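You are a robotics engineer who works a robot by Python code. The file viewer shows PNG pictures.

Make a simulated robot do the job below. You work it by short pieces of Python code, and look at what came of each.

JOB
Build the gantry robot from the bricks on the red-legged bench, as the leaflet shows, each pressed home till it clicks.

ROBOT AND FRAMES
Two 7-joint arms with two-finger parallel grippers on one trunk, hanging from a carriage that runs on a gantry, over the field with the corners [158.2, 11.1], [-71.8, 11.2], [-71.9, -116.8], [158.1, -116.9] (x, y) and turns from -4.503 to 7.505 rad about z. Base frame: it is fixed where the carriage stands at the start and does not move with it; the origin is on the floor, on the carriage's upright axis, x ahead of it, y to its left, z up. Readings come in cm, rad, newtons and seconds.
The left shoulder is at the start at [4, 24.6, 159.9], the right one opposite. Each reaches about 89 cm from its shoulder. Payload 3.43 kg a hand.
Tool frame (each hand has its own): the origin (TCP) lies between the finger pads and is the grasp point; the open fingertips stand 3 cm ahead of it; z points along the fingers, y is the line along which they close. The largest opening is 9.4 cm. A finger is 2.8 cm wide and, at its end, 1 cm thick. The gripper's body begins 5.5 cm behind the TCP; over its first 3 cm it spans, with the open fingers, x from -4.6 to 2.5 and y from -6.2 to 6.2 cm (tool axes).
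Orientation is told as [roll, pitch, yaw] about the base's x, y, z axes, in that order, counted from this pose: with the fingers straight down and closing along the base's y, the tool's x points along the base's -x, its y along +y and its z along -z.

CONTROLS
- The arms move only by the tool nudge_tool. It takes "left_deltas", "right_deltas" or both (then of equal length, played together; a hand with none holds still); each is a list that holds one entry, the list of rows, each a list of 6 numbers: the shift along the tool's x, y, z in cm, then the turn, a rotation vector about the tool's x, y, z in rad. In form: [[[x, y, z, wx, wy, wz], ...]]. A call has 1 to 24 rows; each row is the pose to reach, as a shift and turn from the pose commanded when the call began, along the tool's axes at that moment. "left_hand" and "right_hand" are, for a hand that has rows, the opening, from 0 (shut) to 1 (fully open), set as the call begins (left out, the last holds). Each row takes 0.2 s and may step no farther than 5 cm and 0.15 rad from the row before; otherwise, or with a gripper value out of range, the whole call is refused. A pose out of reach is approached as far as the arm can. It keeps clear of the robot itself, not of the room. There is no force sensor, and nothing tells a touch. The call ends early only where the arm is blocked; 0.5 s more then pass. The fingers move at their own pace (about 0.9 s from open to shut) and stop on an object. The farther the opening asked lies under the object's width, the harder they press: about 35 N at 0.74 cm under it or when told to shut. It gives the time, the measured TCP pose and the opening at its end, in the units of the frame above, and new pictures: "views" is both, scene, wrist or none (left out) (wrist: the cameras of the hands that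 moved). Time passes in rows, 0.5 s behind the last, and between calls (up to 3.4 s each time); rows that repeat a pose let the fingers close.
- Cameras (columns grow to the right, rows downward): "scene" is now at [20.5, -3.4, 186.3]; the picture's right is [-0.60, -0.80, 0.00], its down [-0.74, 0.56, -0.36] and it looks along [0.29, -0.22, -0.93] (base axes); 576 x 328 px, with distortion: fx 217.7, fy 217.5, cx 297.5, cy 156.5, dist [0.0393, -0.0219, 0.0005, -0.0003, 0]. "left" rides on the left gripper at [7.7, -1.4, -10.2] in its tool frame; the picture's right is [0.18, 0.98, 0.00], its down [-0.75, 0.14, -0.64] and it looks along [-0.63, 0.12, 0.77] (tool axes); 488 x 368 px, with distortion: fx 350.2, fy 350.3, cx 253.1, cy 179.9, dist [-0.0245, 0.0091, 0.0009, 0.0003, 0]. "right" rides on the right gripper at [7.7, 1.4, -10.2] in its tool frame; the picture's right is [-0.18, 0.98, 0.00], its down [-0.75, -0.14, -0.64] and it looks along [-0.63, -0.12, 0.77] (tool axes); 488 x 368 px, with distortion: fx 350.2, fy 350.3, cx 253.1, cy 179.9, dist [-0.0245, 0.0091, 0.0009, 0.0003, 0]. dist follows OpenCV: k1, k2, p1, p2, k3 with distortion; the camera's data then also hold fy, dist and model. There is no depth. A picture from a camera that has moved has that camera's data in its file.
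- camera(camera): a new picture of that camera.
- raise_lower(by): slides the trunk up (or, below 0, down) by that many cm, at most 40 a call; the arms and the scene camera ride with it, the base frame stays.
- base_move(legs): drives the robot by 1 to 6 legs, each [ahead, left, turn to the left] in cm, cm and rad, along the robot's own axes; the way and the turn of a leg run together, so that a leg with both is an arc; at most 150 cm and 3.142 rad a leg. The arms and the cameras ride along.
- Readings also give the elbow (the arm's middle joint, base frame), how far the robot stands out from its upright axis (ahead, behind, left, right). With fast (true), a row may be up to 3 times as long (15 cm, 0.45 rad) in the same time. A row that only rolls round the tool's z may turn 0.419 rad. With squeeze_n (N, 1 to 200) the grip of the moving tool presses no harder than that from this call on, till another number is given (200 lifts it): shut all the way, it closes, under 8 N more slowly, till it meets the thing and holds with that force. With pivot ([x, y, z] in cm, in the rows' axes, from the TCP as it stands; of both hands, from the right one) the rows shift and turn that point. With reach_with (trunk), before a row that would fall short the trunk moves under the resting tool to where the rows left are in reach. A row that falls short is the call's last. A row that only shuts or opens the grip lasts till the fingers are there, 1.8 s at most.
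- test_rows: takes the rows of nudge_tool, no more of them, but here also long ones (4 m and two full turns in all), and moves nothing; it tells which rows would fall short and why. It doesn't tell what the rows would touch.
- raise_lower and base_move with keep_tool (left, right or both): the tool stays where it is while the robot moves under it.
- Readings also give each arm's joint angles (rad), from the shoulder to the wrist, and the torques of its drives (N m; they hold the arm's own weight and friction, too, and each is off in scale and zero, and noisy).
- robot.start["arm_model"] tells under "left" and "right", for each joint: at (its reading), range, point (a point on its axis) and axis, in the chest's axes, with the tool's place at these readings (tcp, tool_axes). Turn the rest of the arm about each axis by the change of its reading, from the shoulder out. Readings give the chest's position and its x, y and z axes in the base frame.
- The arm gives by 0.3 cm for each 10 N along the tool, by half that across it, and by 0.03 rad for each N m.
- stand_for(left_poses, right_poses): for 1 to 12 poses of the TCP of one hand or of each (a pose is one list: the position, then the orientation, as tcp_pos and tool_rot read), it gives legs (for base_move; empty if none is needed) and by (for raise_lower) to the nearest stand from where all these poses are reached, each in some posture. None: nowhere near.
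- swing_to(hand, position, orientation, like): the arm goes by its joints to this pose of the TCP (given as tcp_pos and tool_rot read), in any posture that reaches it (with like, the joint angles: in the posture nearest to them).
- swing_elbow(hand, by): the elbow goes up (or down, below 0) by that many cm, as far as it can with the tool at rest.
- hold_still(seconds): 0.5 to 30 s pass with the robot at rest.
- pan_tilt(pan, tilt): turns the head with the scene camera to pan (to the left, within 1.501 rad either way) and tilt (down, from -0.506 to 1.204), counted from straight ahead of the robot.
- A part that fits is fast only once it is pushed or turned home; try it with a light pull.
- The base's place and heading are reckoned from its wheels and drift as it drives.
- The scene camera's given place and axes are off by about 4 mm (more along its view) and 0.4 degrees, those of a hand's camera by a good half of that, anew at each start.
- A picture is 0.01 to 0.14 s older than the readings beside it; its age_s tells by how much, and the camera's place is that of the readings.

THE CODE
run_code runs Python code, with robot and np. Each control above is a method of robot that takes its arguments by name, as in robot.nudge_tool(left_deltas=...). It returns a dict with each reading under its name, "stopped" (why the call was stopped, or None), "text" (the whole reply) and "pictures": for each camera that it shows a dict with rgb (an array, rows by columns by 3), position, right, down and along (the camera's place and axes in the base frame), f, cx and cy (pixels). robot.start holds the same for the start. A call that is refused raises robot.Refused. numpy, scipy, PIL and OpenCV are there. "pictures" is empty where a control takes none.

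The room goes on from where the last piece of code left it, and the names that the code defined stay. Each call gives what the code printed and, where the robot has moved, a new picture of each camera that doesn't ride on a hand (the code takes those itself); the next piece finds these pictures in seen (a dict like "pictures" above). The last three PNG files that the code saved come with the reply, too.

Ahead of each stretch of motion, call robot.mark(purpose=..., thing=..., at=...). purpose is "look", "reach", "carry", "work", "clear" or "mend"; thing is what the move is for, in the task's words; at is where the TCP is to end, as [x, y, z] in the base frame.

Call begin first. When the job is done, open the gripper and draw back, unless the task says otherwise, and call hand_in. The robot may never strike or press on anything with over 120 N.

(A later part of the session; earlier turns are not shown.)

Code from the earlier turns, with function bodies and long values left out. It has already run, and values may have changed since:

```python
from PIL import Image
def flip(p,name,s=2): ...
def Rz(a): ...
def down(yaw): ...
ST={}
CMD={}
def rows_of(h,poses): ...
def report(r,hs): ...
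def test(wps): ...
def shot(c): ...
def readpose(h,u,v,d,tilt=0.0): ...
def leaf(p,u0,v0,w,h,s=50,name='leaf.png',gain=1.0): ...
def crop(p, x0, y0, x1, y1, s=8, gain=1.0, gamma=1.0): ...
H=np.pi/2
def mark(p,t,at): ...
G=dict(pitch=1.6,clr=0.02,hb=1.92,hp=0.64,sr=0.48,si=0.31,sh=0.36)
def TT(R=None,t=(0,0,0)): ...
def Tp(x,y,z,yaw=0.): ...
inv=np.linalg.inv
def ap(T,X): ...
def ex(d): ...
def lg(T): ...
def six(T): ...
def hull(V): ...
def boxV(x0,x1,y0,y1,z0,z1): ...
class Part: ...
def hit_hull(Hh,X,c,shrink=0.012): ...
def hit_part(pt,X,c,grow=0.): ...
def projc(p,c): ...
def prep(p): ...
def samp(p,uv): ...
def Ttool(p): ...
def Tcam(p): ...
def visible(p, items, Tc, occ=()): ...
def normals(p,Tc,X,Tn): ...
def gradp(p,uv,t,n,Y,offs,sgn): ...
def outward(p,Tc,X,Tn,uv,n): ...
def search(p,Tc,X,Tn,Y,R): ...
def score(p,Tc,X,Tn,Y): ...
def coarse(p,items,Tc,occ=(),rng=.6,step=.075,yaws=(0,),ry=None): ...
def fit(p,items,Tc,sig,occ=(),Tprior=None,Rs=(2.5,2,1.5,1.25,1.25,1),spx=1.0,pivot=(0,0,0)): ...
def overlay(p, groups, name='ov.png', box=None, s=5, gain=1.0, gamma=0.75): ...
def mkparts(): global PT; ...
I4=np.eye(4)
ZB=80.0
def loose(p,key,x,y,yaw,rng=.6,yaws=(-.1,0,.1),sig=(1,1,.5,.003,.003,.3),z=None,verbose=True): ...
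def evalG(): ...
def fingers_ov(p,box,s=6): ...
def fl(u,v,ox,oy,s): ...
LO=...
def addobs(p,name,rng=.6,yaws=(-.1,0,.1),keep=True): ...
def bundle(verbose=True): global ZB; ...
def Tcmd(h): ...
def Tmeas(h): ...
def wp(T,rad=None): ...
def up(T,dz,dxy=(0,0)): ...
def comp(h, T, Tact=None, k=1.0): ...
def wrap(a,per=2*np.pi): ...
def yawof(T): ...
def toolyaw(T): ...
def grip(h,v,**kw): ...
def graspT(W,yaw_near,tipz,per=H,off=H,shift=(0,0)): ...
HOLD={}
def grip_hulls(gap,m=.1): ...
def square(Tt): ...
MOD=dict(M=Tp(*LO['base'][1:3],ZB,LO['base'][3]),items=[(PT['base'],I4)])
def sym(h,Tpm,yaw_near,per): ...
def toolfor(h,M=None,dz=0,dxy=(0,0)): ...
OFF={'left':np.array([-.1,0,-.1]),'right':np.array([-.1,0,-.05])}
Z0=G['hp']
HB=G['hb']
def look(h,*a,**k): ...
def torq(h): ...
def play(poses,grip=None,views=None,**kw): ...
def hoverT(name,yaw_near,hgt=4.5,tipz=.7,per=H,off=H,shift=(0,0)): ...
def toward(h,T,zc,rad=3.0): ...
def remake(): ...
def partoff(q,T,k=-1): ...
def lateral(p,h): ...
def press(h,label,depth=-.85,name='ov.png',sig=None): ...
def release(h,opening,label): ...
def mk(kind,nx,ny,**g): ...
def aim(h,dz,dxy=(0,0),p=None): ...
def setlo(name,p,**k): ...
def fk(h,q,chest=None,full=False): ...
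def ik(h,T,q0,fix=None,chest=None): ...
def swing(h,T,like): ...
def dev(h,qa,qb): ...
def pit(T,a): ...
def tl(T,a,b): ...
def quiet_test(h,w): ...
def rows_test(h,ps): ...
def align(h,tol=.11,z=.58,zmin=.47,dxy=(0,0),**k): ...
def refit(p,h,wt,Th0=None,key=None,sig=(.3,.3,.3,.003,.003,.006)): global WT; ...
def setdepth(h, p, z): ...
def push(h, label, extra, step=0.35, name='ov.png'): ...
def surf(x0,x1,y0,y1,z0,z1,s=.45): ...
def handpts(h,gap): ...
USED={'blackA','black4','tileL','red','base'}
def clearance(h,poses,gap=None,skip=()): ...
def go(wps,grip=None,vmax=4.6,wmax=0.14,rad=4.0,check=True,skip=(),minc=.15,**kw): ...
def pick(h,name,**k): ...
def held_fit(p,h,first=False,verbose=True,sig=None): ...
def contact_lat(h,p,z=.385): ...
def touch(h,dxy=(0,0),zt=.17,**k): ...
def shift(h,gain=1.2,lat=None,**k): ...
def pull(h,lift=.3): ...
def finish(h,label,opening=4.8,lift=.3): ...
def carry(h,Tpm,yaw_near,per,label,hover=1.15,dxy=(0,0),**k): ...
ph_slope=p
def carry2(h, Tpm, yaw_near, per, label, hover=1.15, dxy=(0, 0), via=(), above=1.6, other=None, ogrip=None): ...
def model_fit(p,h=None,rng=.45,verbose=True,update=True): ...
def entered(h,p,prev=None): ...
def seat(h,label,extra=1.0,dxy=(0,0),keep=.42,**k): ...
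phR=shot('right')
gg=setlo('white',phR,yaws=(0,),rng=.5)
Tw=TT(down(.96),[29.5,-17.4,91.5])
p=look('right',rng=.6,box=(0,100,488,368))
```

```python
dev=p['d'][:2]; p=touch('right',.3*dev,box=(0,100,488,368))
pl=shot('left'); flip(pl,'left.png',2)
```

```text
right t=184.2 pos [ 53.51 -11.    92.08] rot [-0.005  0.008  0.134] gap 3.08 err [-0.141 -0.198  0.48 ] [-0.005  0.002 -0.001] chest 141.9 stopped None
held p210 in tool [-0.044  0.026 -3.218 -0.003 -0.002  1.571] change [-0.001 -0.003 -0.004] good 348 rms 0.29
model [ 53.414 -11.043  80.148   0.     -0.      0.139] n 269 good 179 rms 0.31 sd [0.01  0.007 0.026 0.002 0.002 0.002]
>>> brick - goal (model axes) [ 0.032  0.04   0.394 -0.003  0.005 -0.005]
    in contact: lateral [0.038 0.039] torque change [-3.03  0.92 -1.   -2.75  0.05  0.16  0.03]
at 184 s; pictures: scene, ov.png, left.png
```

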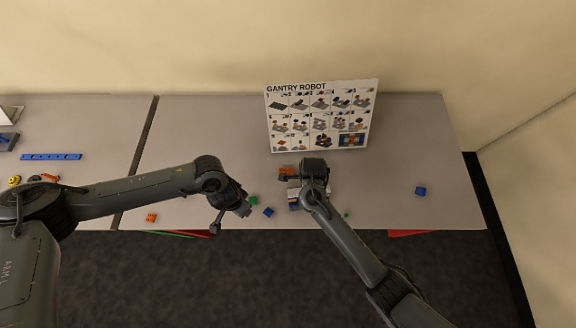

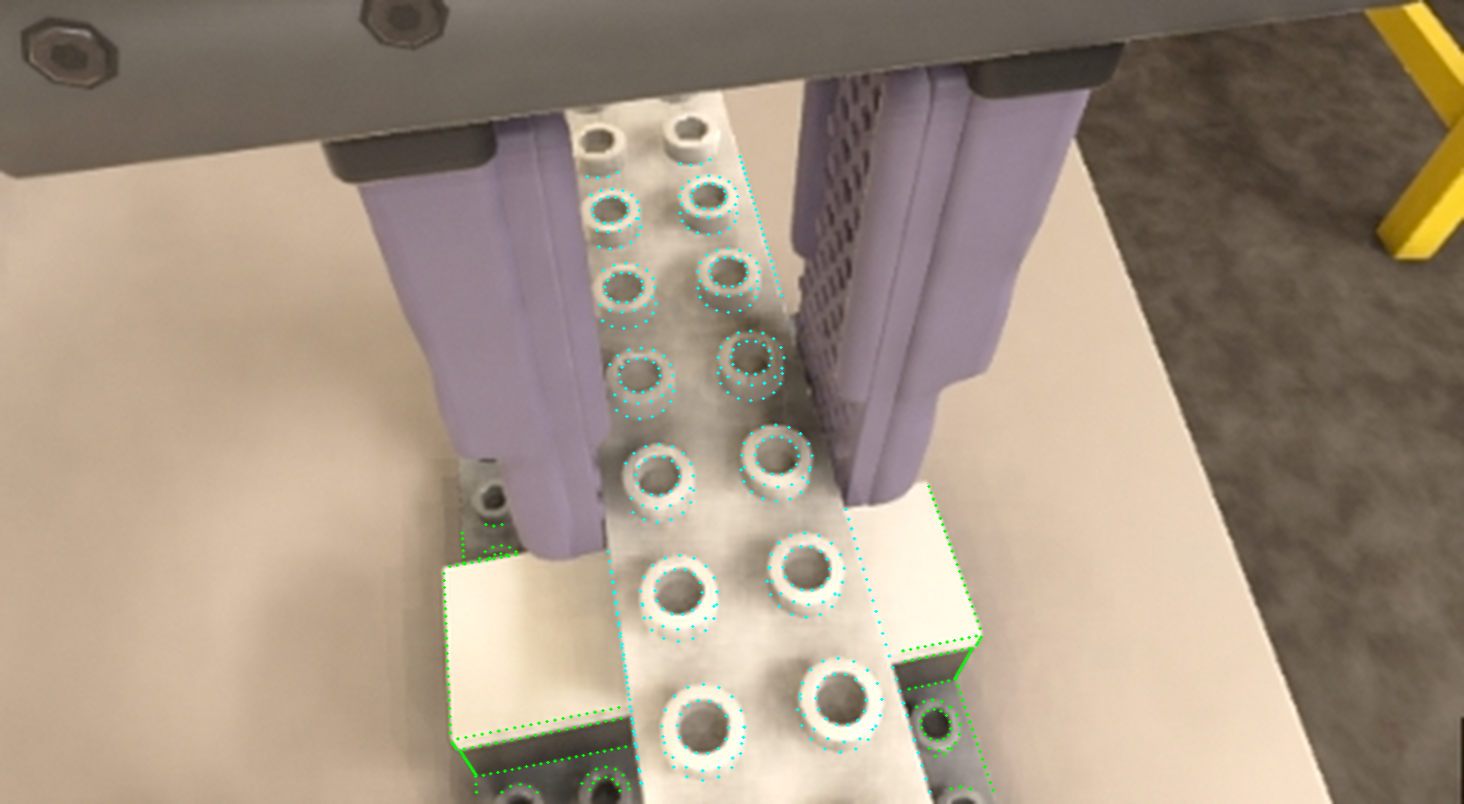

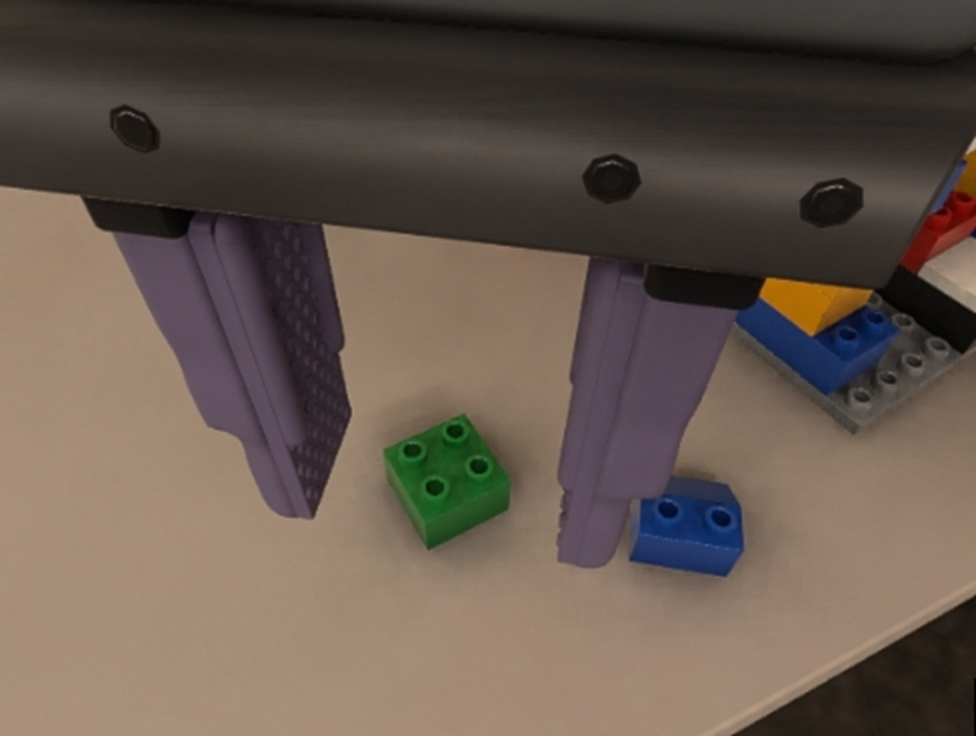

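```python
prev=p; p['d'][5]=-.0041; p=shift('right',gain=1.1,lat=[.045,.03],box=(0,100,488,368))
```

```text
right t=185.0 pos [ 53.41 -10.97  92.03] rot [0.    0.005 0.138] gap 3.08 err [-0.197 -0.128  0.43 ] [ 0.001  0.    -0.001] chest 141.91 stopped None
held p210 in tool [-0.043  0.027 -3.218 -0.003 -0.002  1.571] change [ 0.001 -0.001 -0.001] good 345 rms 0.29
model [ 53.33  -10.937  80.156   0.     -0.      0.14 ] n 269 good 180 rms 0.27 sd [0.01  0.007 0.026 0.002 0.002 0.002]
>>> brick - goal (model axes) [ 0.016 -0.016  0.336  0.002  0.002 -0.002]
    in contact: lateral [-0.012 -0.01 ] torque change [-2.93  0.5  -0.44 -3.7  -0.18  0.17 -0.19]
at 185 s; pictures: scene, ov.png
```

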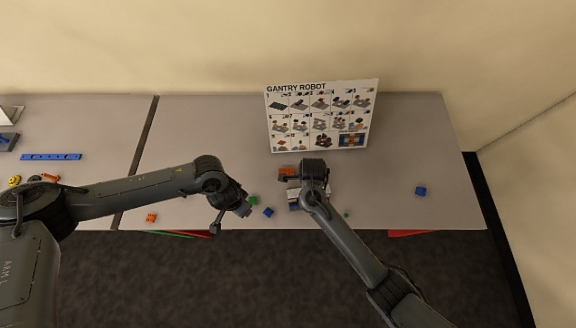

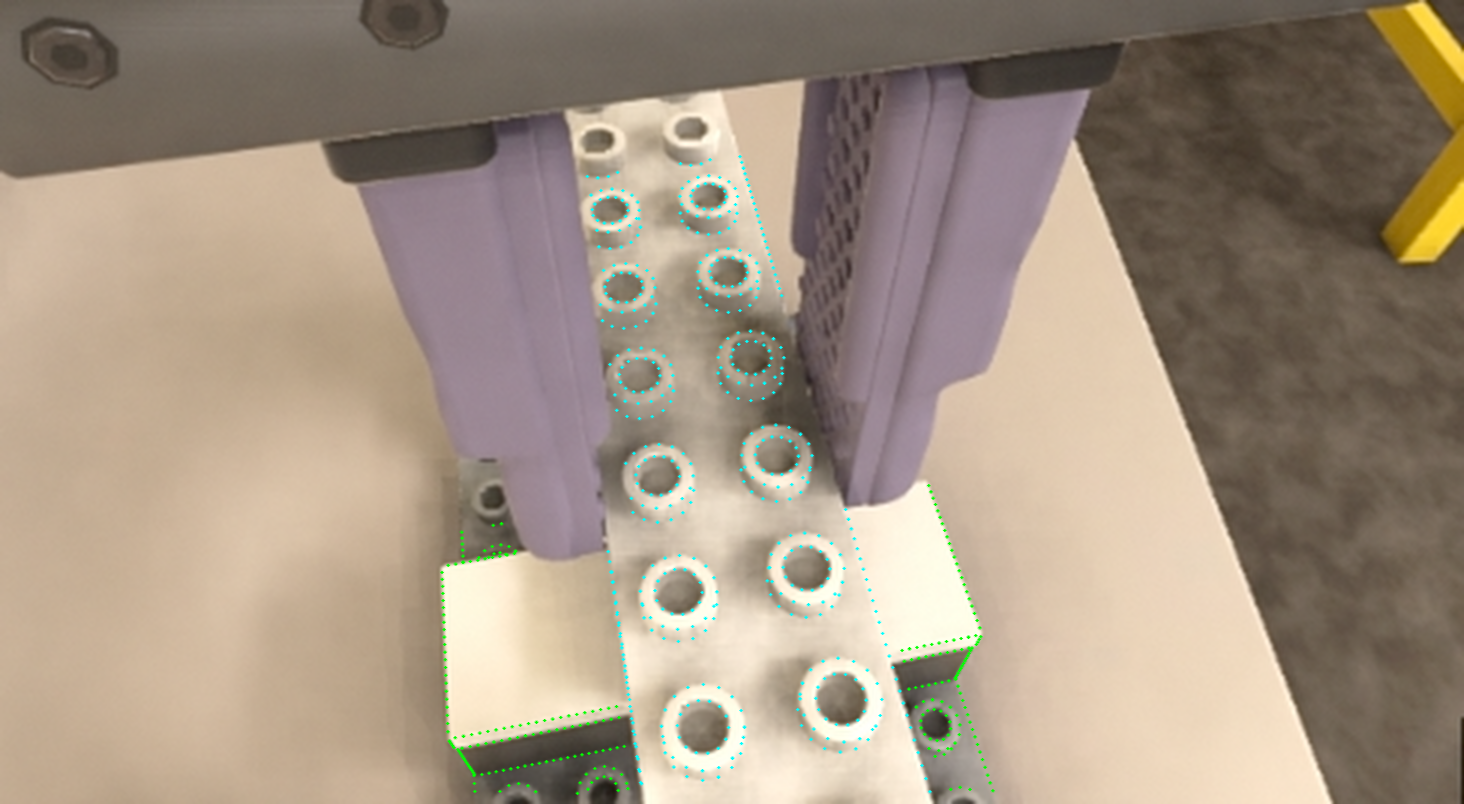

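```python
p=push('right','white 2x10 plate',1.3)
```

```text
right t=186.1 pos [ 53.45 -10.95  91.4 ] rot [-0.006  0.007  0.143] gap 3.08 err [-0.157 -0.108  1.1  ] [-0.006  0.001  0.004] chest 141.92 stopped None
held p210 in tool [-0.025  0.024 -3.104 -0.004 -0.004  1.568] change [-0.003 -0.019  0.114] good 360 rms 0.27
model [ 53.39  -10.98   79.997   0.     -0.      0.141] n 288 good 190 rms 0.30 sd [0.01  0.007 0.025 0.002 0.002 0.002]
>>> brick - goal (model axes) [ 0.017  0.027 -0.021 -0.002  0.003 -0.001]
torque change [-4.17  2.83 -0.33 -5.19  0.07  1.55  0.18]
at 186 s; pictures: scene, ov.png
```

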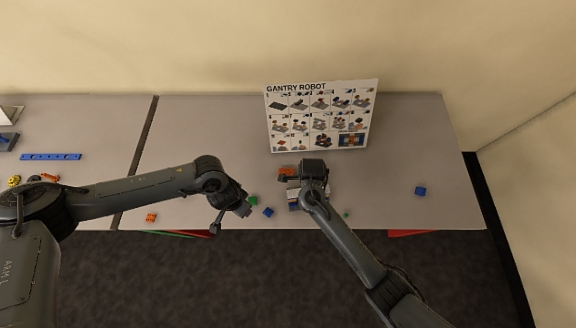

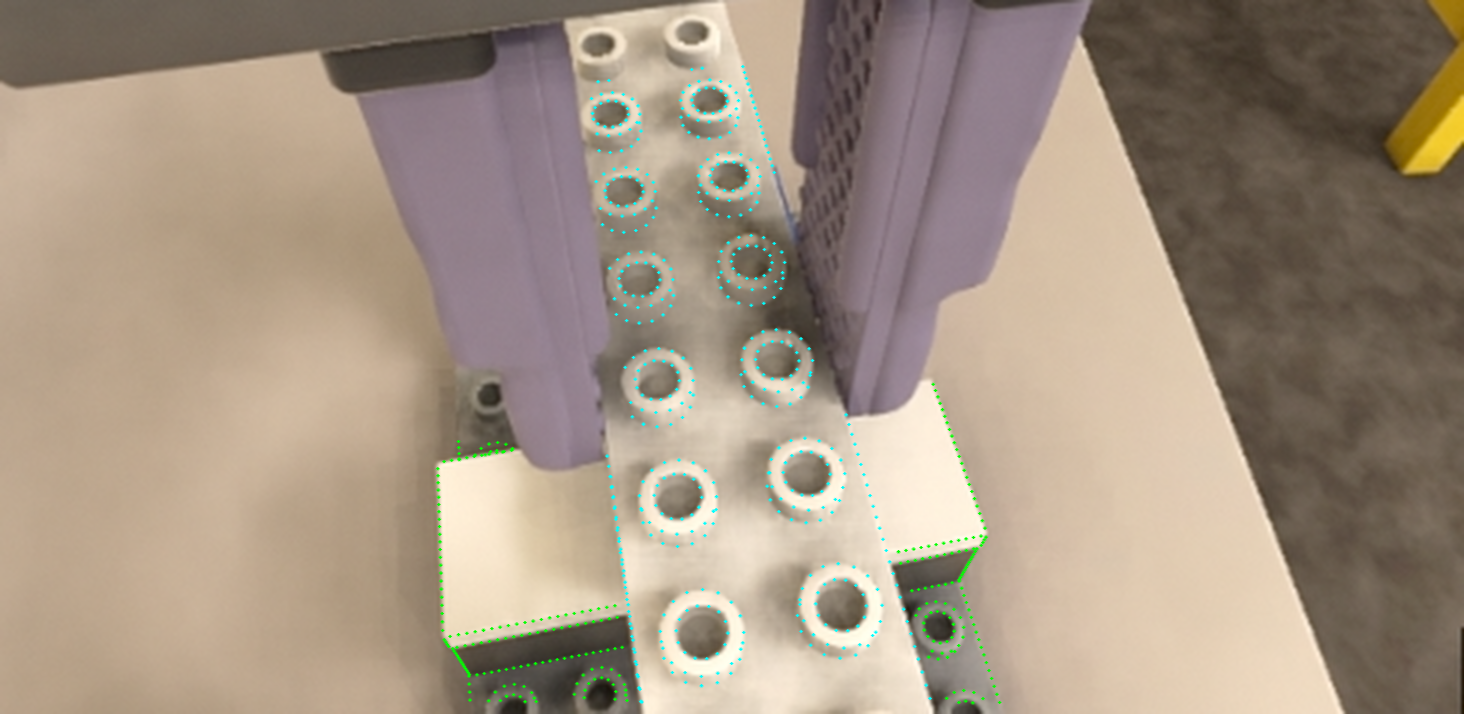

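```python
HOLD['right']['free']=up(Tcmd('right'),1.05); HOLD['right']['T0']=HOLD['right']['T']
q=finish('right','white 2x10 plate',opening=4.8,lift=.35)
setlo('slopeL',pl)
ThR=hoverT('slopeR',-.42,tipz=.45,per=np.pi,off=0); ThL=hoverT('slopeL',.96,tipz=.45,per=np.pi,off=0)
mark('reach','blue slope bricks',up(ThL,-4.5)[:3,3])
go({'right':toward('right',ThR,94.6),'left':toward('left',ThL,0)})
print(ST['r']['left_joint angles'],ST['r']['right_joint angles'])
phL=shot('left'); gg=setlo('slopeL',phL); overlay(phL,[gg],'a.png',(0,100,488,368),3)
phR=shot('right'); gg=setlo('slopeR',phR); overlay(phR,[gg],'b.png',(0,100,488,368),3)
```

```text
right t=186.9 pos [ 53.32 -11.11  91.68] rot [-0.003  0.004  0.143] gap 3.07 err [-0.287 -0.268 -0.02 ] [-0.002 -0.001  0.004] chest 141.89 stopped None
PULL: hand rose 0.28 brick - goal [ 0.013  0.024 -0.004 -0.001  0.004 -0.001] good 190 of 190 HOLDS
right t=187.5 pos [ 53.28 -11.15  91.55] rot [-0.003  0.005  0.143] gap 3.07 err [-0.327 -0.308  0.23 ] [-0.002 -0.     0.004] chest 141.92 stopped None
right t=188.3 pos [ 53.4  -11.01  91.28] rot [-0.001  0.005  0.143] gap 4.78 err [-0.207 -0.168 -0.04 ] [-0.    -0.     0.004] chest 141.91 stopped None
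released; model [ 53.336 -10.981  79.957   0.001   0.002   0.141] good 769 rms 0.32 | part offset [0.005 0.008 0.002 0.    0.001 0.   ] rms 0.27
slopeL left slope [ 37.94  -17.211  80.085  -0.      0.      0.947] n 153 good 112 rms 0.29 sd [0.034 0.022 0.055]
  clearance right [('model14', (0.65, 0.4)), ('model12', (1.86, 0.4)), ('model13', (2.06, 0.2))]
  clearance left [('slopeL', (2.77, 2.0)), ('green', (3.34, 1.8)), ('model14', (4.96, 2.0))]
right t=191.3 pos [98.91 -8.91 88.19] rot [-0.004  0.005 -0.417] gap 4.78 err [-0.301 -0.274  0.204] [-0.002  0.006  0.002] chest 141.9 stopped None
left t=191.3 pos [ 38.13 -17.02  87.83] rot [ 0.    -0.002  0.949] gap 4.82 err [-0.05   0.231 -0.446] [ 0.002 -0.001  0.002] chest 141.9 stopped None
[1.065, 0.463, -1.791, 1.628, -1.136, -0.475, 2.058] [0.295, 0.131, 0.435, 1.237, 0.674, -1.562, 0.866]
slopeL left slope [ 37.922 -17.235  80.08    0.     -0.      0.961] n 269 good 193 rms 0.33 sd [0.017 0.008 0.038]
slopeR right slope [98.743 -8.698 80.102 -0.    -0.     2.728] n 237 good 175 rms 0.33 sd [0.017 0.008 0.038]
at 191 s; pictures: scene, rel.png, a.png, b.png
```

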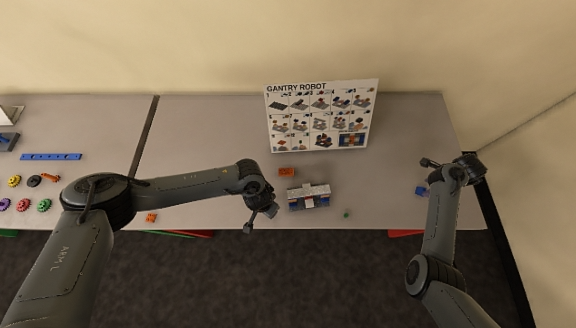

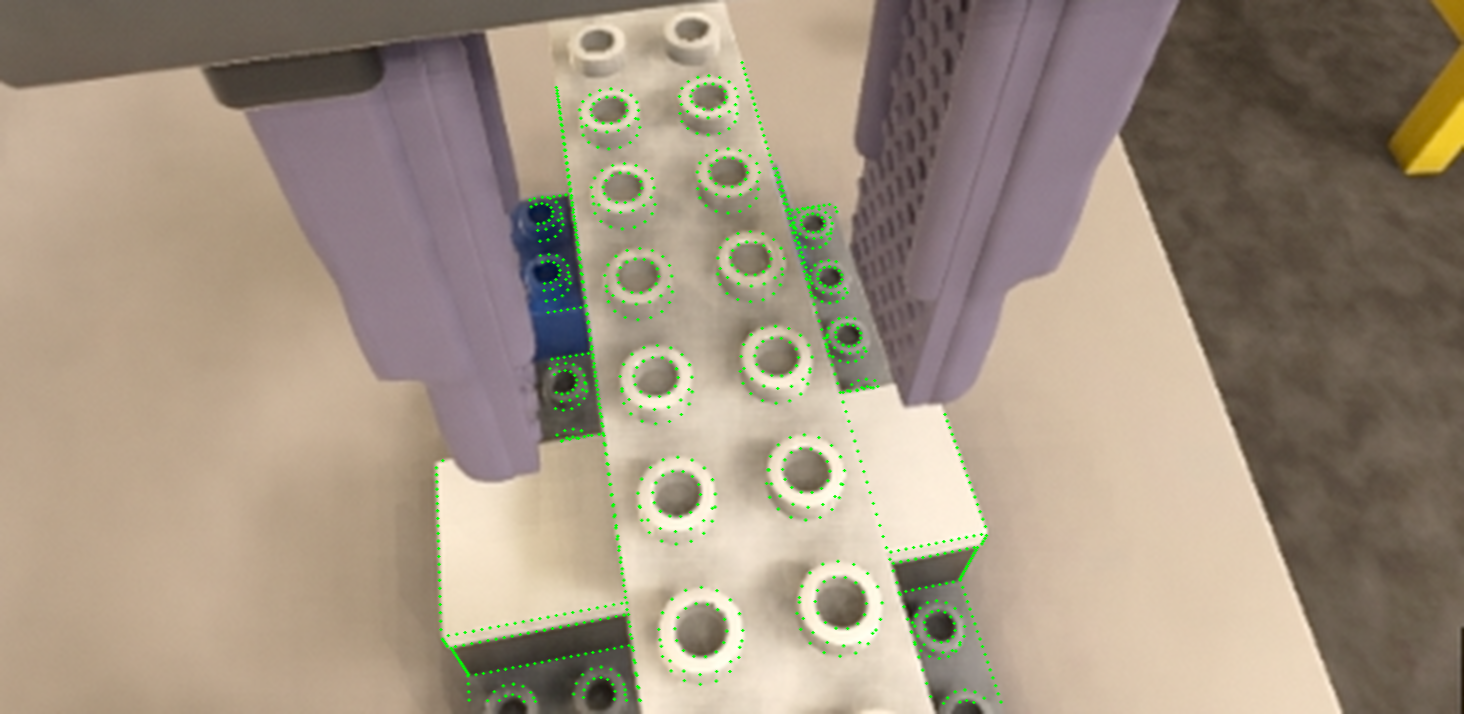

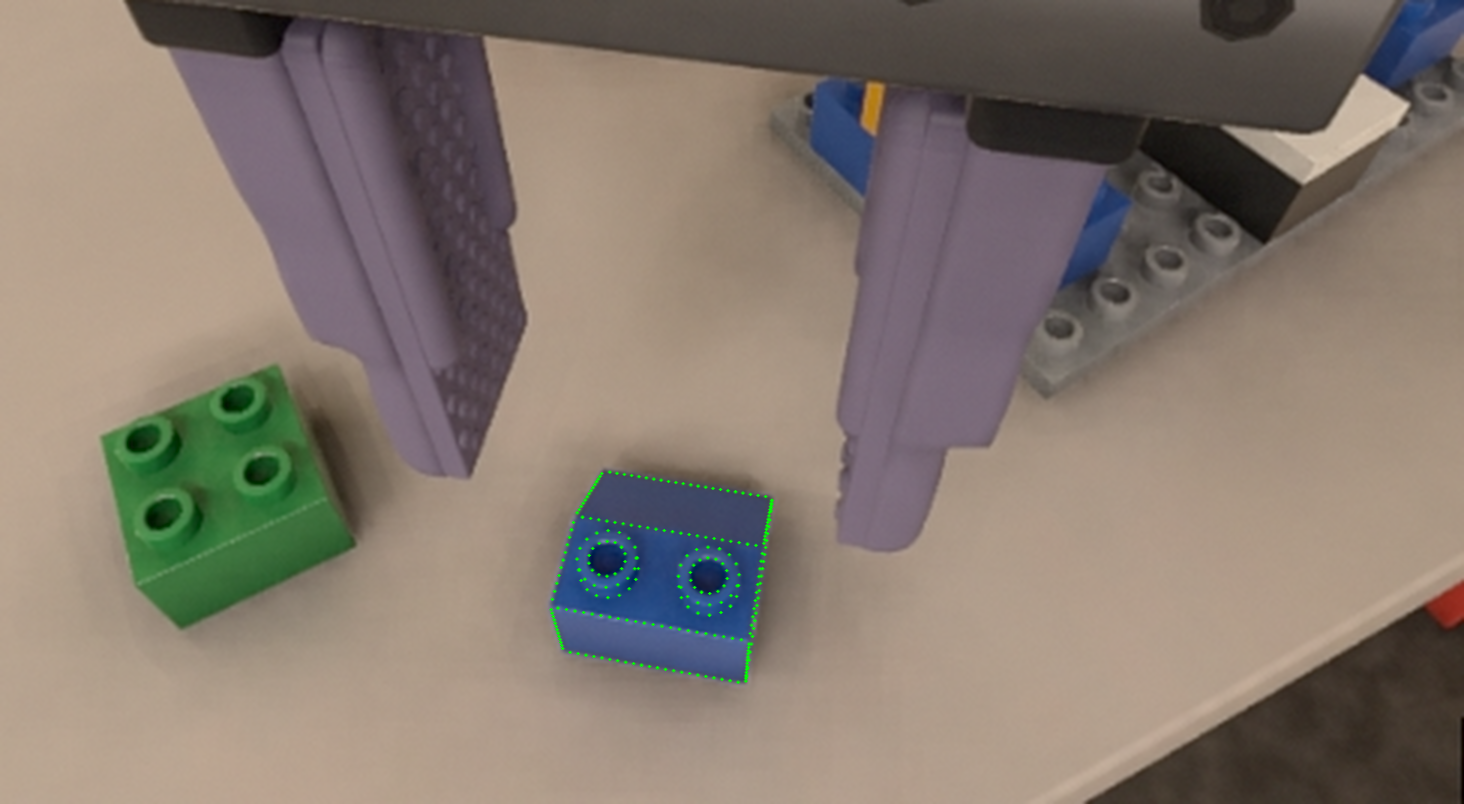

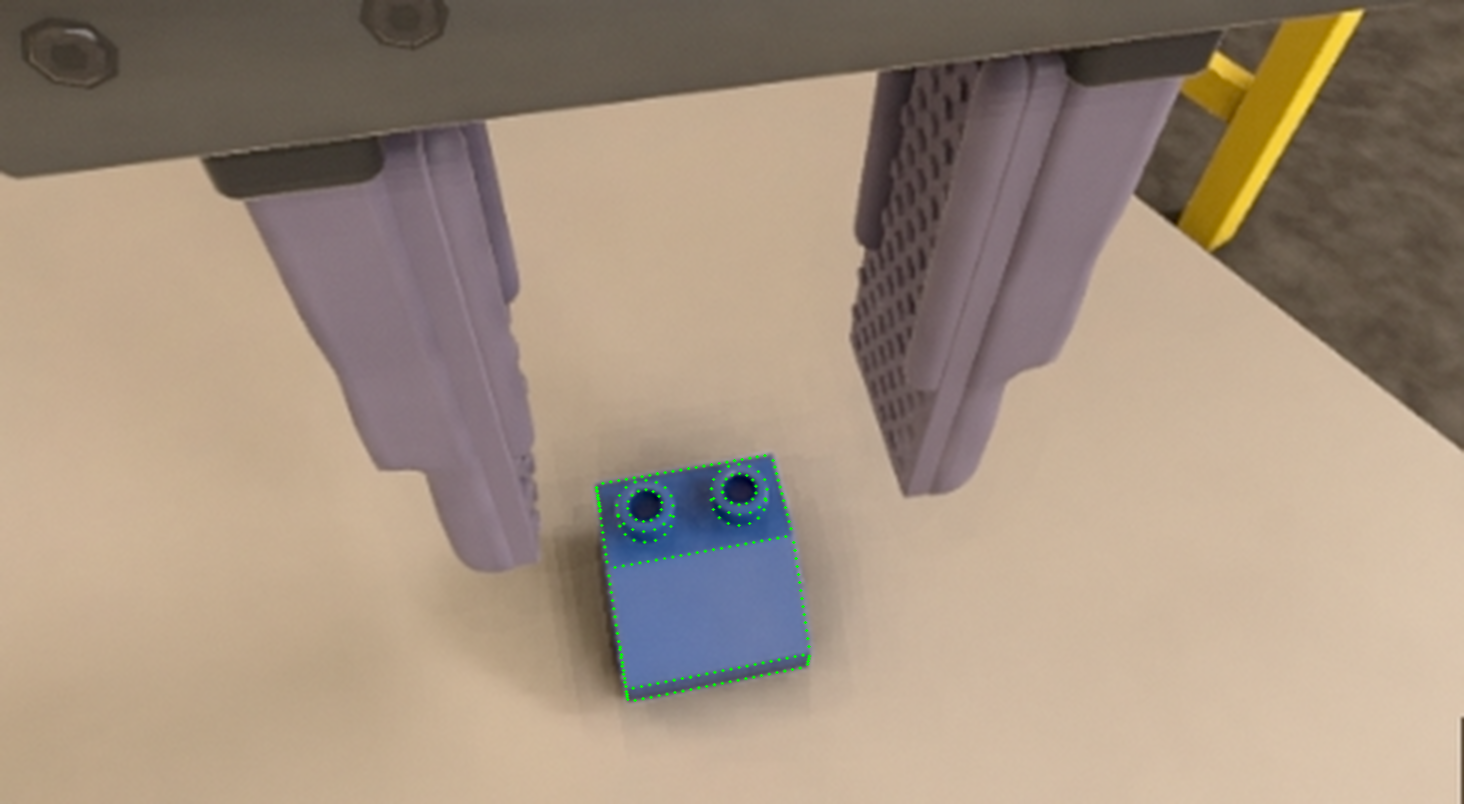

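```python
def pick2(specs,label):
    w={};info={}
    for h,(name,p_,tipz,per,off) in specs.items():
        key,x,y,a=LO[name]; W=Tp(x,y,ZB+.02,a); A=Ttool(p_); Tg=graspT(W,toolyaw(A),tipz,per,off); C=comp(h,Tg,A,k=1.0)
        C[:2,3]=.5*C[:2,3]+.5*(Tg[:2,3]-OFF[h][:2]); C[2,3]=.5*C[2,3]+.5*(Tg[2,3]-OFF[h][2])
        C[:3,:3]=Rz(wrap(toolyaw(Tg)-toolyaw(A)))@Tcmd(h)[:3,:3]; hgt=A[2,3]-Tg[2,3]
        w[h]=[wp(up(C,hgt*.55),1.5),wp(C)]; info[h]=(name,key,W,Tg)
    mark('reach',label,list(info.values())[0][3][:3,3]); go(w,vmax=2.6)
    for h in info: print(h,'at grasp, error',Tmeas(h)[:3,3]-info[h][3][:3,3])
    play({h:[CMD[h]] for h in info},{h:0 for h in info}); ims=[]
    for h,(name,key,W,Tg) in info.items():
        Tm=Tmeas(h); Tm[:3,3]=(Tm[:3,3]+Tg[:3,3])/2; T0=square(inv(Tm)@W); HOLD[h]=dict(key=key,name=name,T=T0,T0=T0); USED.add(name)
        q=shot(h); T=held_fit(q,h,True); ims.append(overlay(q,[([(PT[key],I4)],T,())],None,(160,150,320,330),4))
    Image.fromarray(np.hstack(ims)).save('held.png')
OFF['left']=np.array([-.16,.1,-.25]); OFF['right']=np.array([-.24,-.22,.1])
pick2({'left':('slopeL',phL,.45,np.pi,0),'right':('slopeR',phR,.45,np.pi,0)},'blue slope bricks')
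Z5=Z0+4*HB+G['hp']
carry('left',Tp(6.4,0,Z5,0),.14,2*np.pi,'blue slope brick',zc=95.2)
p=look('left',rng=.6); print(ST['r']['left_joint angles'])
```

```text
clearance left [('slopeL', (0.85, 2.0)), ('green', (1.41, 2.0)), ('model14', (2.87, 1.8))]
  clearance right [('slopeR', (0.8, 2.0))]
left t=192.2 pos [ 37.97 -17.34  83.62] rot [0.001 0.002 0.956] gap 4.82 err [-0.057  0.06  -0.264] [-0.001  0.002 -0.003] chest 141.84 stopped None
right t=192.2 pos [98.8  -8.85 83.48] rot [-0.004  0.005 -0.417] gap 4.78 err [-0.214 -0.399  0.096] [-0.002  0.006 -0.001] chest 141.84 stopped None
left at grasp, error [ 0.048 -0.105  0.084]
right at grasp, error [ 0.057 -0.152 -0.056]
left t=193.2 pos [ 37.97 -17.33  83.63] rot [0.001 0.002 0.956] gap 3.05 err [-0.057  0.07  -0.254] [-0.001  0.002 -0.003] chest 141.75 stopped None
right t=193.2 pos [98.79 -8.83 83.48] rot [-0.004  0.005 -0.417] gap 3.05 err [-0.224 -0.379  0.096] [-0.002  0.006 -0.001] chest 141.75 stopped None
held slope in tool [-0.005 -0.021 -3.517 -0.    -0.002  0.001] change [-0.037 -0.021 -0.02 ] good 127 rms 0.39
held slope in tool [-0.018  0.026 -3.397  0.     0.004 -3.141] change [-0.013 -0.026  0.025] good 123 rms 0.28
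  clearance left [('model14', (0.75, 10.0)), ('model12', (1.39, 10.0)), ('green', (2.35, 0.2))]
left t=195.7 pos [ 59.51 -10.28  93.79] rot [-0.003  0.006  0.137] gap 3.05 err [-0.333 -0.118 -0.153] [-0.004  0.003 -0.003] chest 141.78 stopped None
held slope in tool [-0.021 -0.035 -3.484 -0.    -0.003  0.001] change [-0.016 -0.014  0.033] good 140 rms 0.32
model [ 53.236 -11.272  80.161  -0.002   0.001   0.143] n 827 good 441 rms 0.45 sd [0.011 0.01  0.026 0.001 0.001 0.002]
>>> brick - goal (model axes) [-0.106  0.017  1.195 -0.001  0.001 -0.006]
[1.267, -0.225, -1.902, 0.991, -1.199, -0.108, 1.379]
at 196 s; pictures: scene, held.png, ov.png
```

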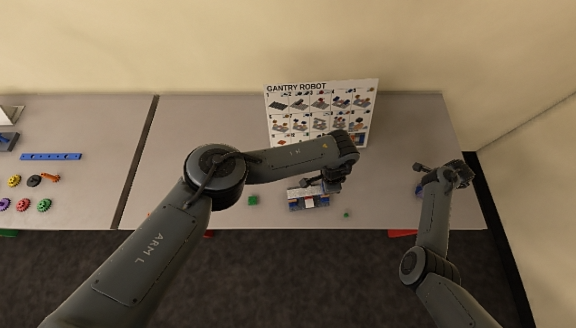

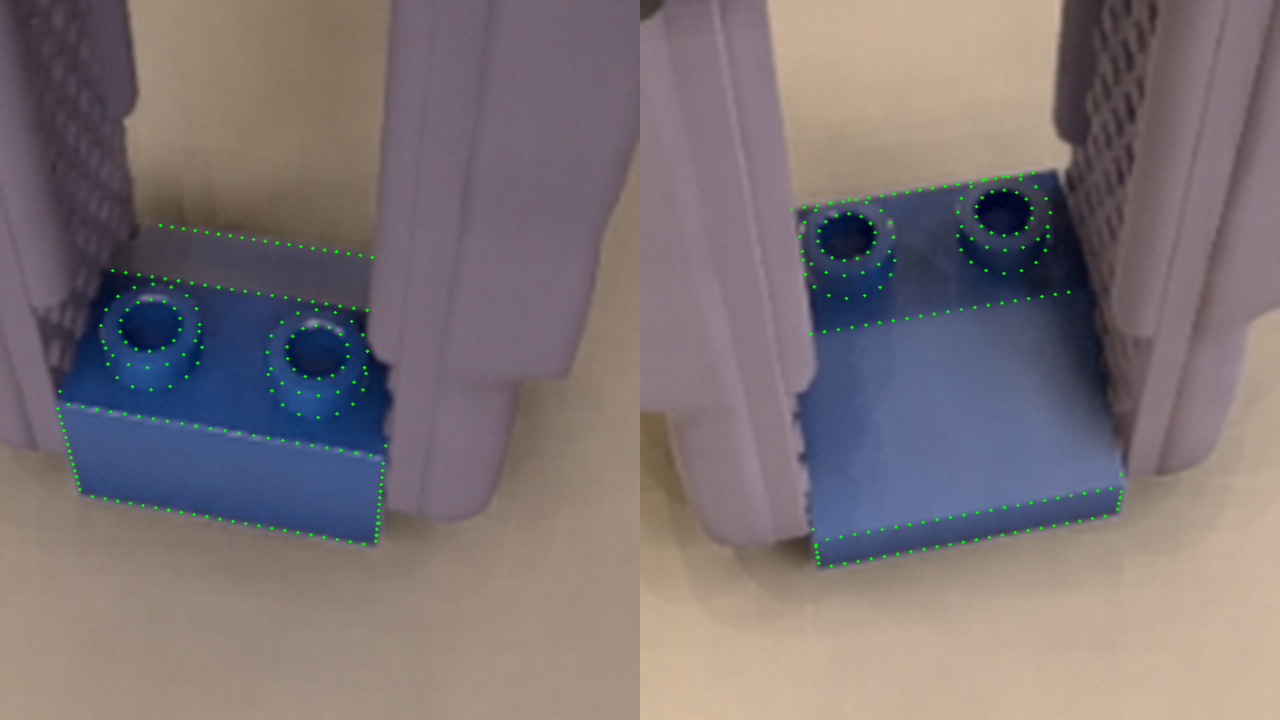

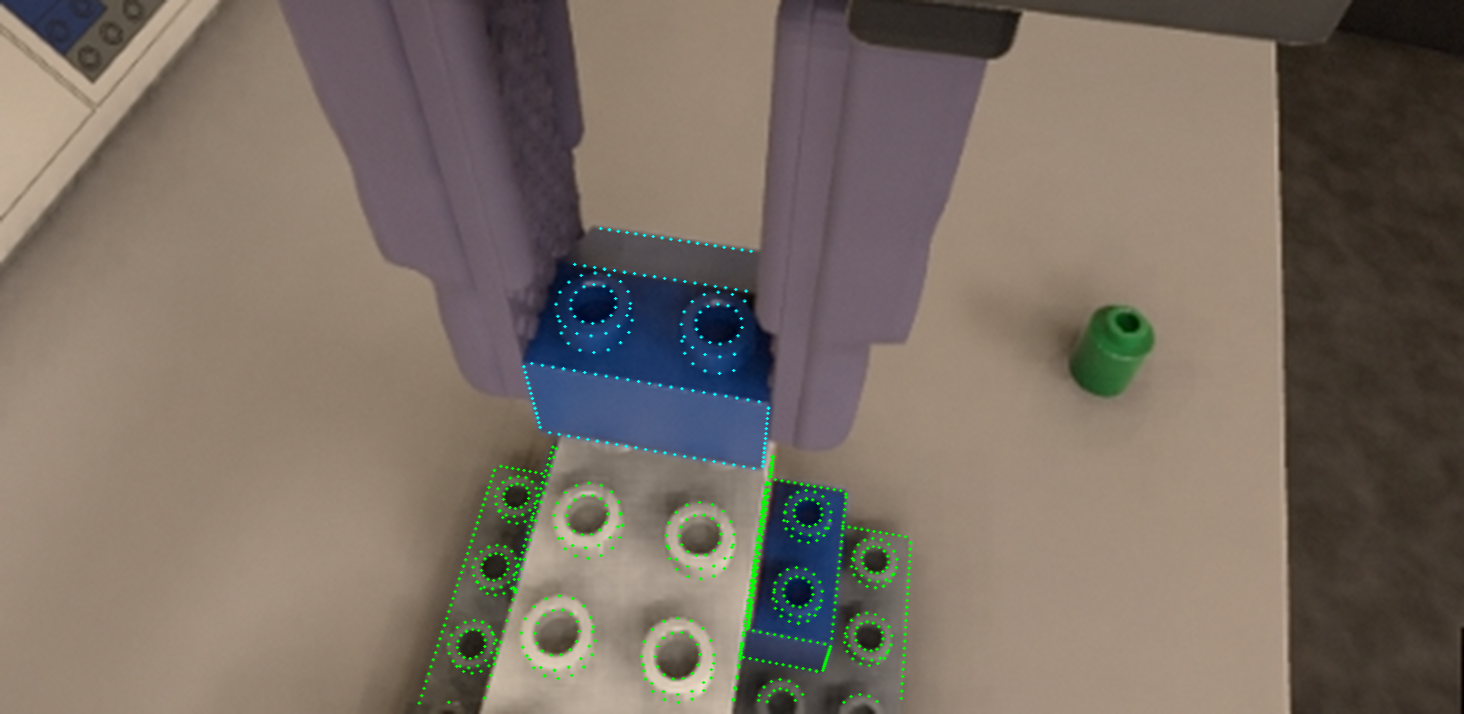

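```python
p=seat('left','blue slope brick',1.0)
```

```text
left t=196.7 pos [ 59.9  -10.2   92.91] rot [-0.002  0.008  0.144] gap 3.05 err [-0.007 -0.039 -0.008] [-0.003  0.005 -0.002] chest 141.8 stopped None
held slope in tool [-0.013 -0.031 -3.5    0.    -0.003  0.001] change [ 0.008  0.004 -0.016] good 137 rms 0.32
model [ 53.537 -11.146  80.079  -0.001   0.002   0.14 ] n 790 good 442 rms 0.39 sd [0.01  0.01  0.025 0.001 0.001 0.001]
>>> brick - goal (model axes) [-0.03  -0.004  0.387 -0.001  0.003  0.004]
    in contact: lateral [-0.029 -0.004] torque change [-1.93 -0.53 -1.86 -0.89  0.34  0.08 -0.03]
left t=197.4 pos [ 59.68 -10.11  92.54] rot [-0.005  0.006  0.147] gap 3.05 err [-0.227  0.051  0.622] [-0.006  0.003  0.001] chest 141.9 stopped None
held slope in tool [-0.014 -0.032 -3.497  0.    -0.003  0.   ] change [-0.001 -0.001  0.003] good 136 rms 0.33
model [ 53.32  -11.11   80.039  -0.003   0.004   0.145] n 781 good 439 rms 0.39 sd [0.01  0.009 0.024 0.001 0.001 0.001]
>>> brick - goal (model axes) [-0.032 -0.001  0.07  -0.002 -0.001  0.003]
torque change [-7.43  2.74 -3.57 -1.65  1.1  -0.83 -0.1 ]
at 197 s; pictures: scene, ov.png
```

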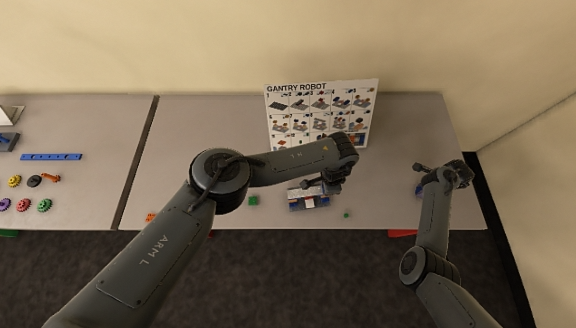

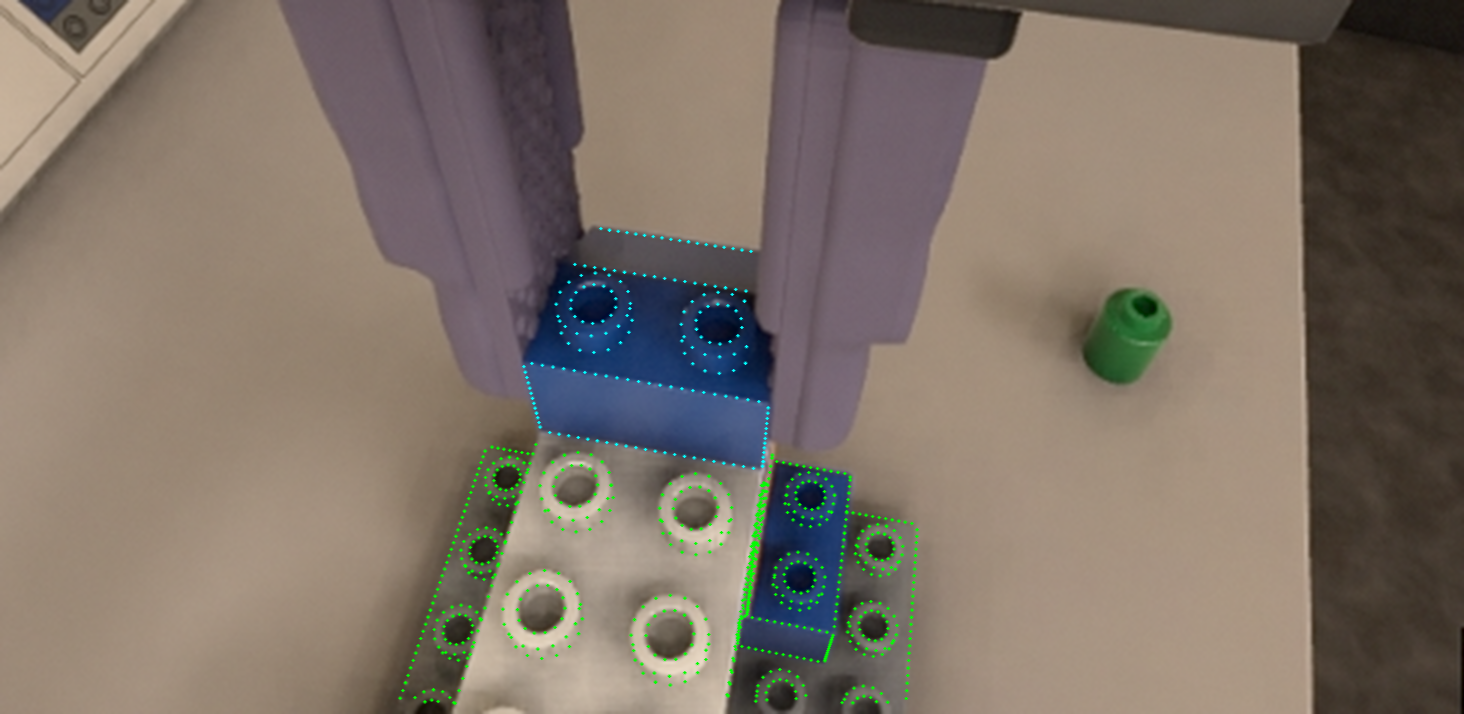

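```python
q=finish('left','blue slope brick',opening=4.8,lift=.25)
Th=hoverT('orange',0.,per=np.pi,hgt=5.); mark('reach','orange 2x4 brick',up(Th,-5)[:3,3])
A=Tcmd('left'); w=[wp(up(A,3.4),2.),wp(TT(Th[:3,:3],[50,-3,95.8]),3.),wp(up(Th,3.5,-OFF['left'][:2]),2.),wp(up(Th,.25,-OFF['left'][:2]))]
go({'left':w}); print(ST['r']['left_joint angles'])
phL=shot('left'); gg=setlo('orange',phL); overlay(phL,[gg],'a.png',(0,100,488,368),3)
Tg=up(Th,-5); Te=TT(down(1.715),[53.4,-11.1,94.2])
print(quiet_test('left',[wp(Tg,0),wp(up(Tg,11.5),2),wp(up(Te,1.5),2),wp(Te),wp(up(Te,-2))]))
```

```text
left t=198.3 pos [ 59.78 -10.11  92.76] rot [-0.002  0.003  0.146] gap 3.05 err [-0.127  0.051 -0.238] [-0.002  0.     0.   ] chest 141.83 stopped None
PULL: hand rose 0.22 brick - goal [-0.037 -0.005  0.077 -0.    -0.001  0.002] good 445 of 439 HOLDS
left t=198.9 pos [ 59.7  -10.05  92.61] rot [-0.002  0.005  0.146] gap 3.05 err [-0.207  0.111 -0.108] [-0.003  0.002  0.   ] chest 141.86 stopped None
left t=199.7 pos [ 59.7  -10.08  92.5 ] rot [-0.002  0.005  0.146] gap 4.86 err [-0.207  0.081 -0.218] [-0.003  0.002  0.   ] chest 141.85 stopped None
released; model [ 53.339 -11.068  80.108  -0.002   0.003   0.145] good 670 rms 0.41 | part offset [-0.049 -0.008  0.088  0.    -0.001  0.004] rms 0.33
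  clearance left [('model15', (0.68, 1.2)), ('model14', (0.91, 0.2)), ('model12', (1.39, 0.2))]
left t=201.6 pos [44.54 -0.68 88.73] rot [ 0.    -0.004  0.009] gap 4.86 err [ 0.034  0.167 -0.286] [ 0.    -0.004  0.001] chest 141.82 stopped None
[1.25, 0.009, -2.0, 0.846, -1.033, 0.03, 0.922]
orange left b24 [44.361 -0.666 80.06   0.    -0.001  1.581] n 552 good 370 rms 0.36 sd [0.006 0.013 0.026]
('every row is in reach', 18)
at 202 s; pictures: scene, rel.png, a.png
```

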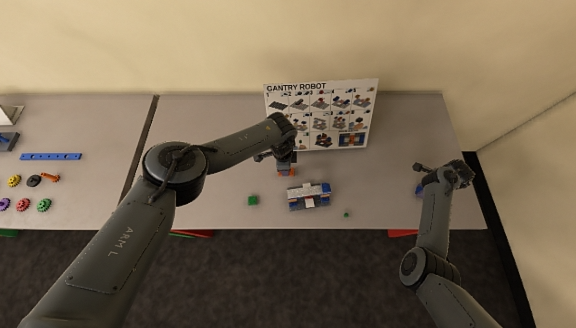

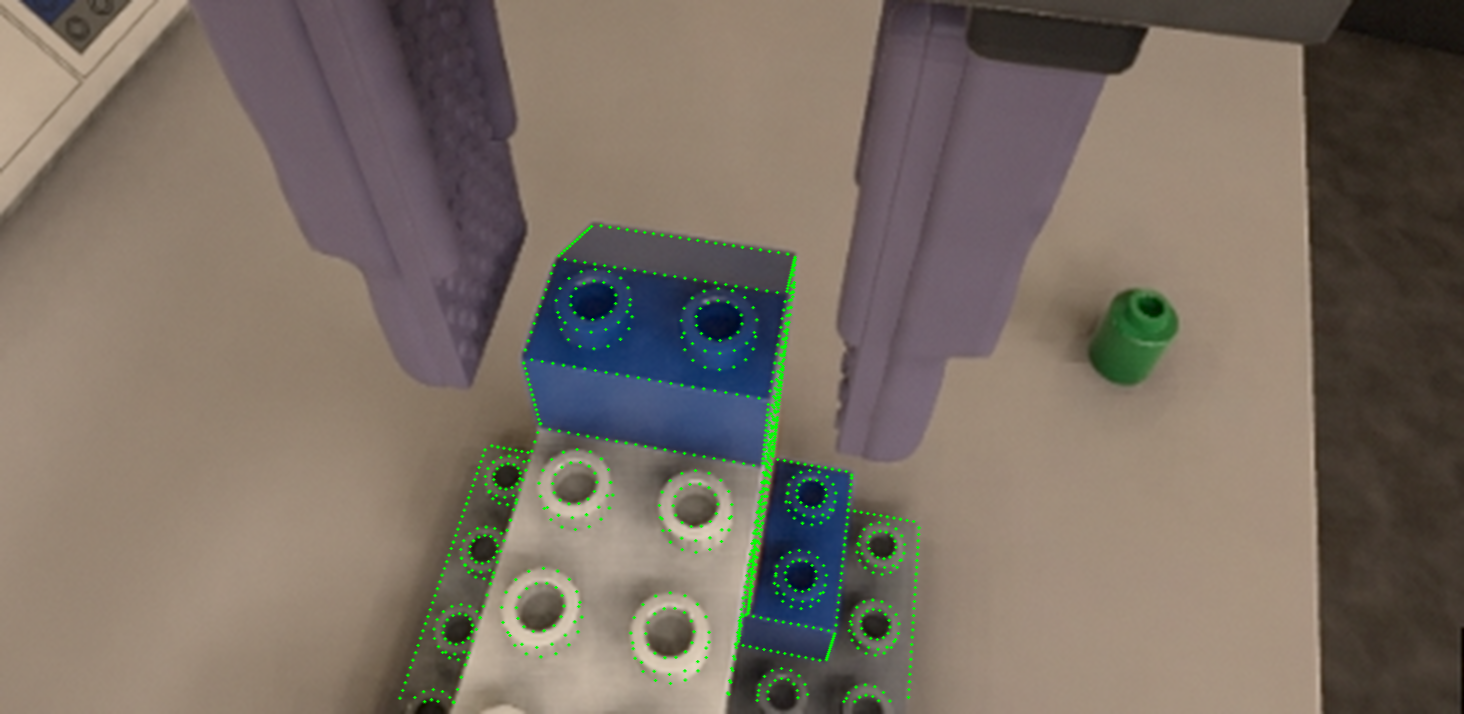

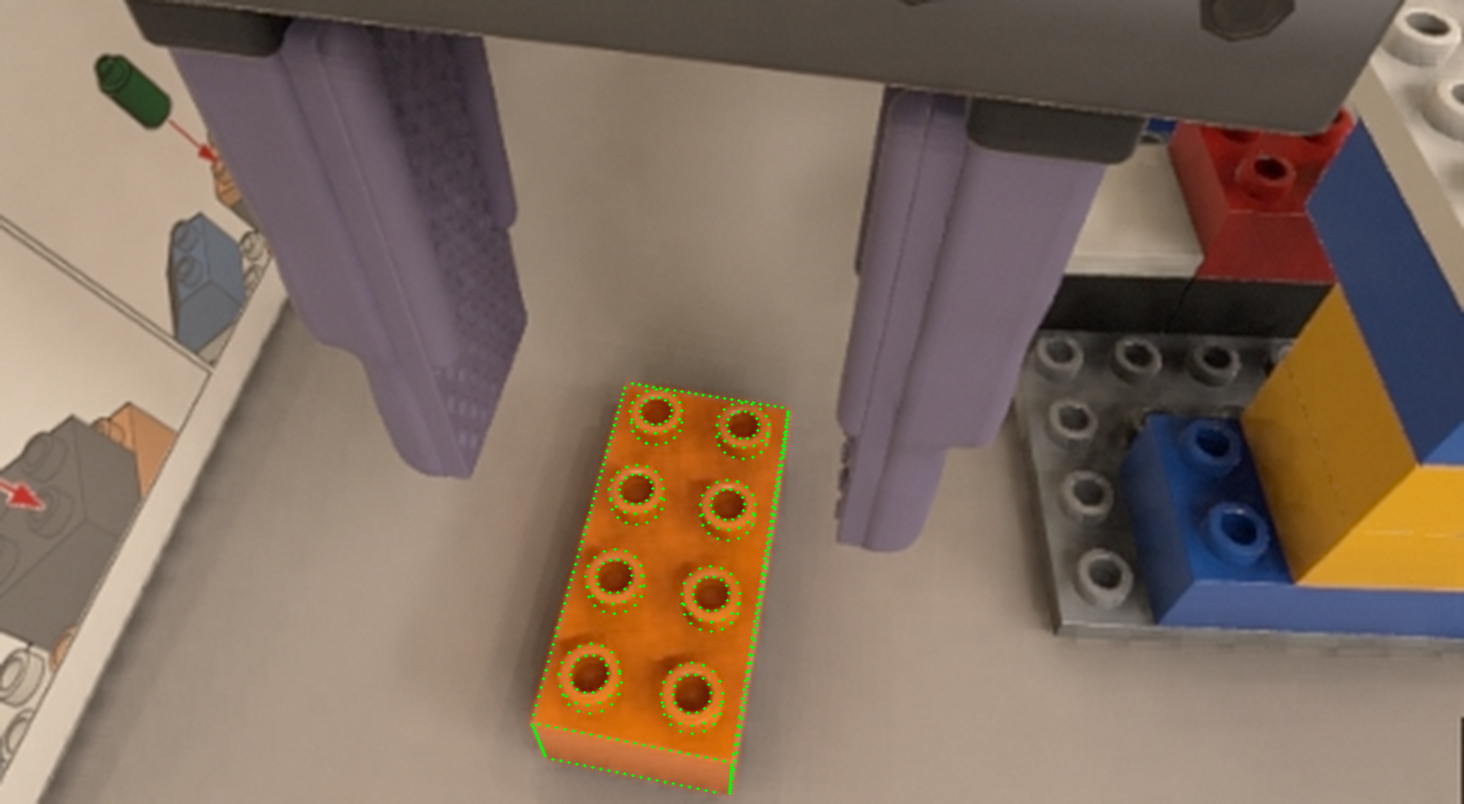

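```python
OFF['left']=np.array([-.12,.08,-.25])
pick2({'left':('orange',phL,.72,np.pi,H)},'orange 2x4 brick')
carry('left',Tp(0,0,Z5,0),H,np.pi,'orange 2x4 brick',zc=95.4)
p=look('left',rng=.6); print(ST['r']['left_joint angles'])
```

```text
clearance left [('orange', (0.83, 1.4)), ('model0', (2.75, 2.0)), ('model14', (3.21, 2.0))]
left t=202.5 pos [44.33 -0.74 83.84] rot [ 0.    -0.004  0.009] gap 4.86 err [-0.073  0.05  -0.234] [ 0.    -0.004 -0.   ] chest 141.82 stopped None
left at grasp, error [-0.031 -0.074  0.034]
left t=203.5 pos [44.35 -0.74 83.89] rot [ 0.001 -0.001  0.008] gap 3.06 err [-0.053  0.05  -0.184] [ 0.001 -0.001 -0.001] chest 141.82 stopped None
held b24 in tool [ 0.002 -0.019 -3.776  0.002 -0.     1.57 ] change [-0.019 -0.    -0.014] good 264 rms 0.34
  clearance left [('model14', (0.75, 17.0)), ('model15', (2.01, 17.0)), ('model12', (2.19, 17.0))]
left t=207.2 pos [ 53.22 -11.22  93.94] rot [ 0.001 -0.001  1.711] gap 3.06 err [-0.221 -0.059 -0.262] [-0.001  0.001 -0.005] chest 141.9 stopped None
held b24 in tool [-0.004 -0.016 -3.771  0.003  0.001  1.571] change [0.003 0.006 0.005] good 252 rms 0.39
model [ 53.54  -11.26   80.013  -0.005  -0.001   0.144] n 1876 good 1055 rms 0.42 sd [0.005 0.006 0.009 0.001 0.001 0.001]
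>>> brick - goal (model axes) [-0.286  0.036  1.197  0.003  0.002 -0.003]
[1.14, 0.028, -1.651, 1.236, -1.335, -0.377, 2.89]
at 207 s; pictures: scene, held.png, ov.png
```

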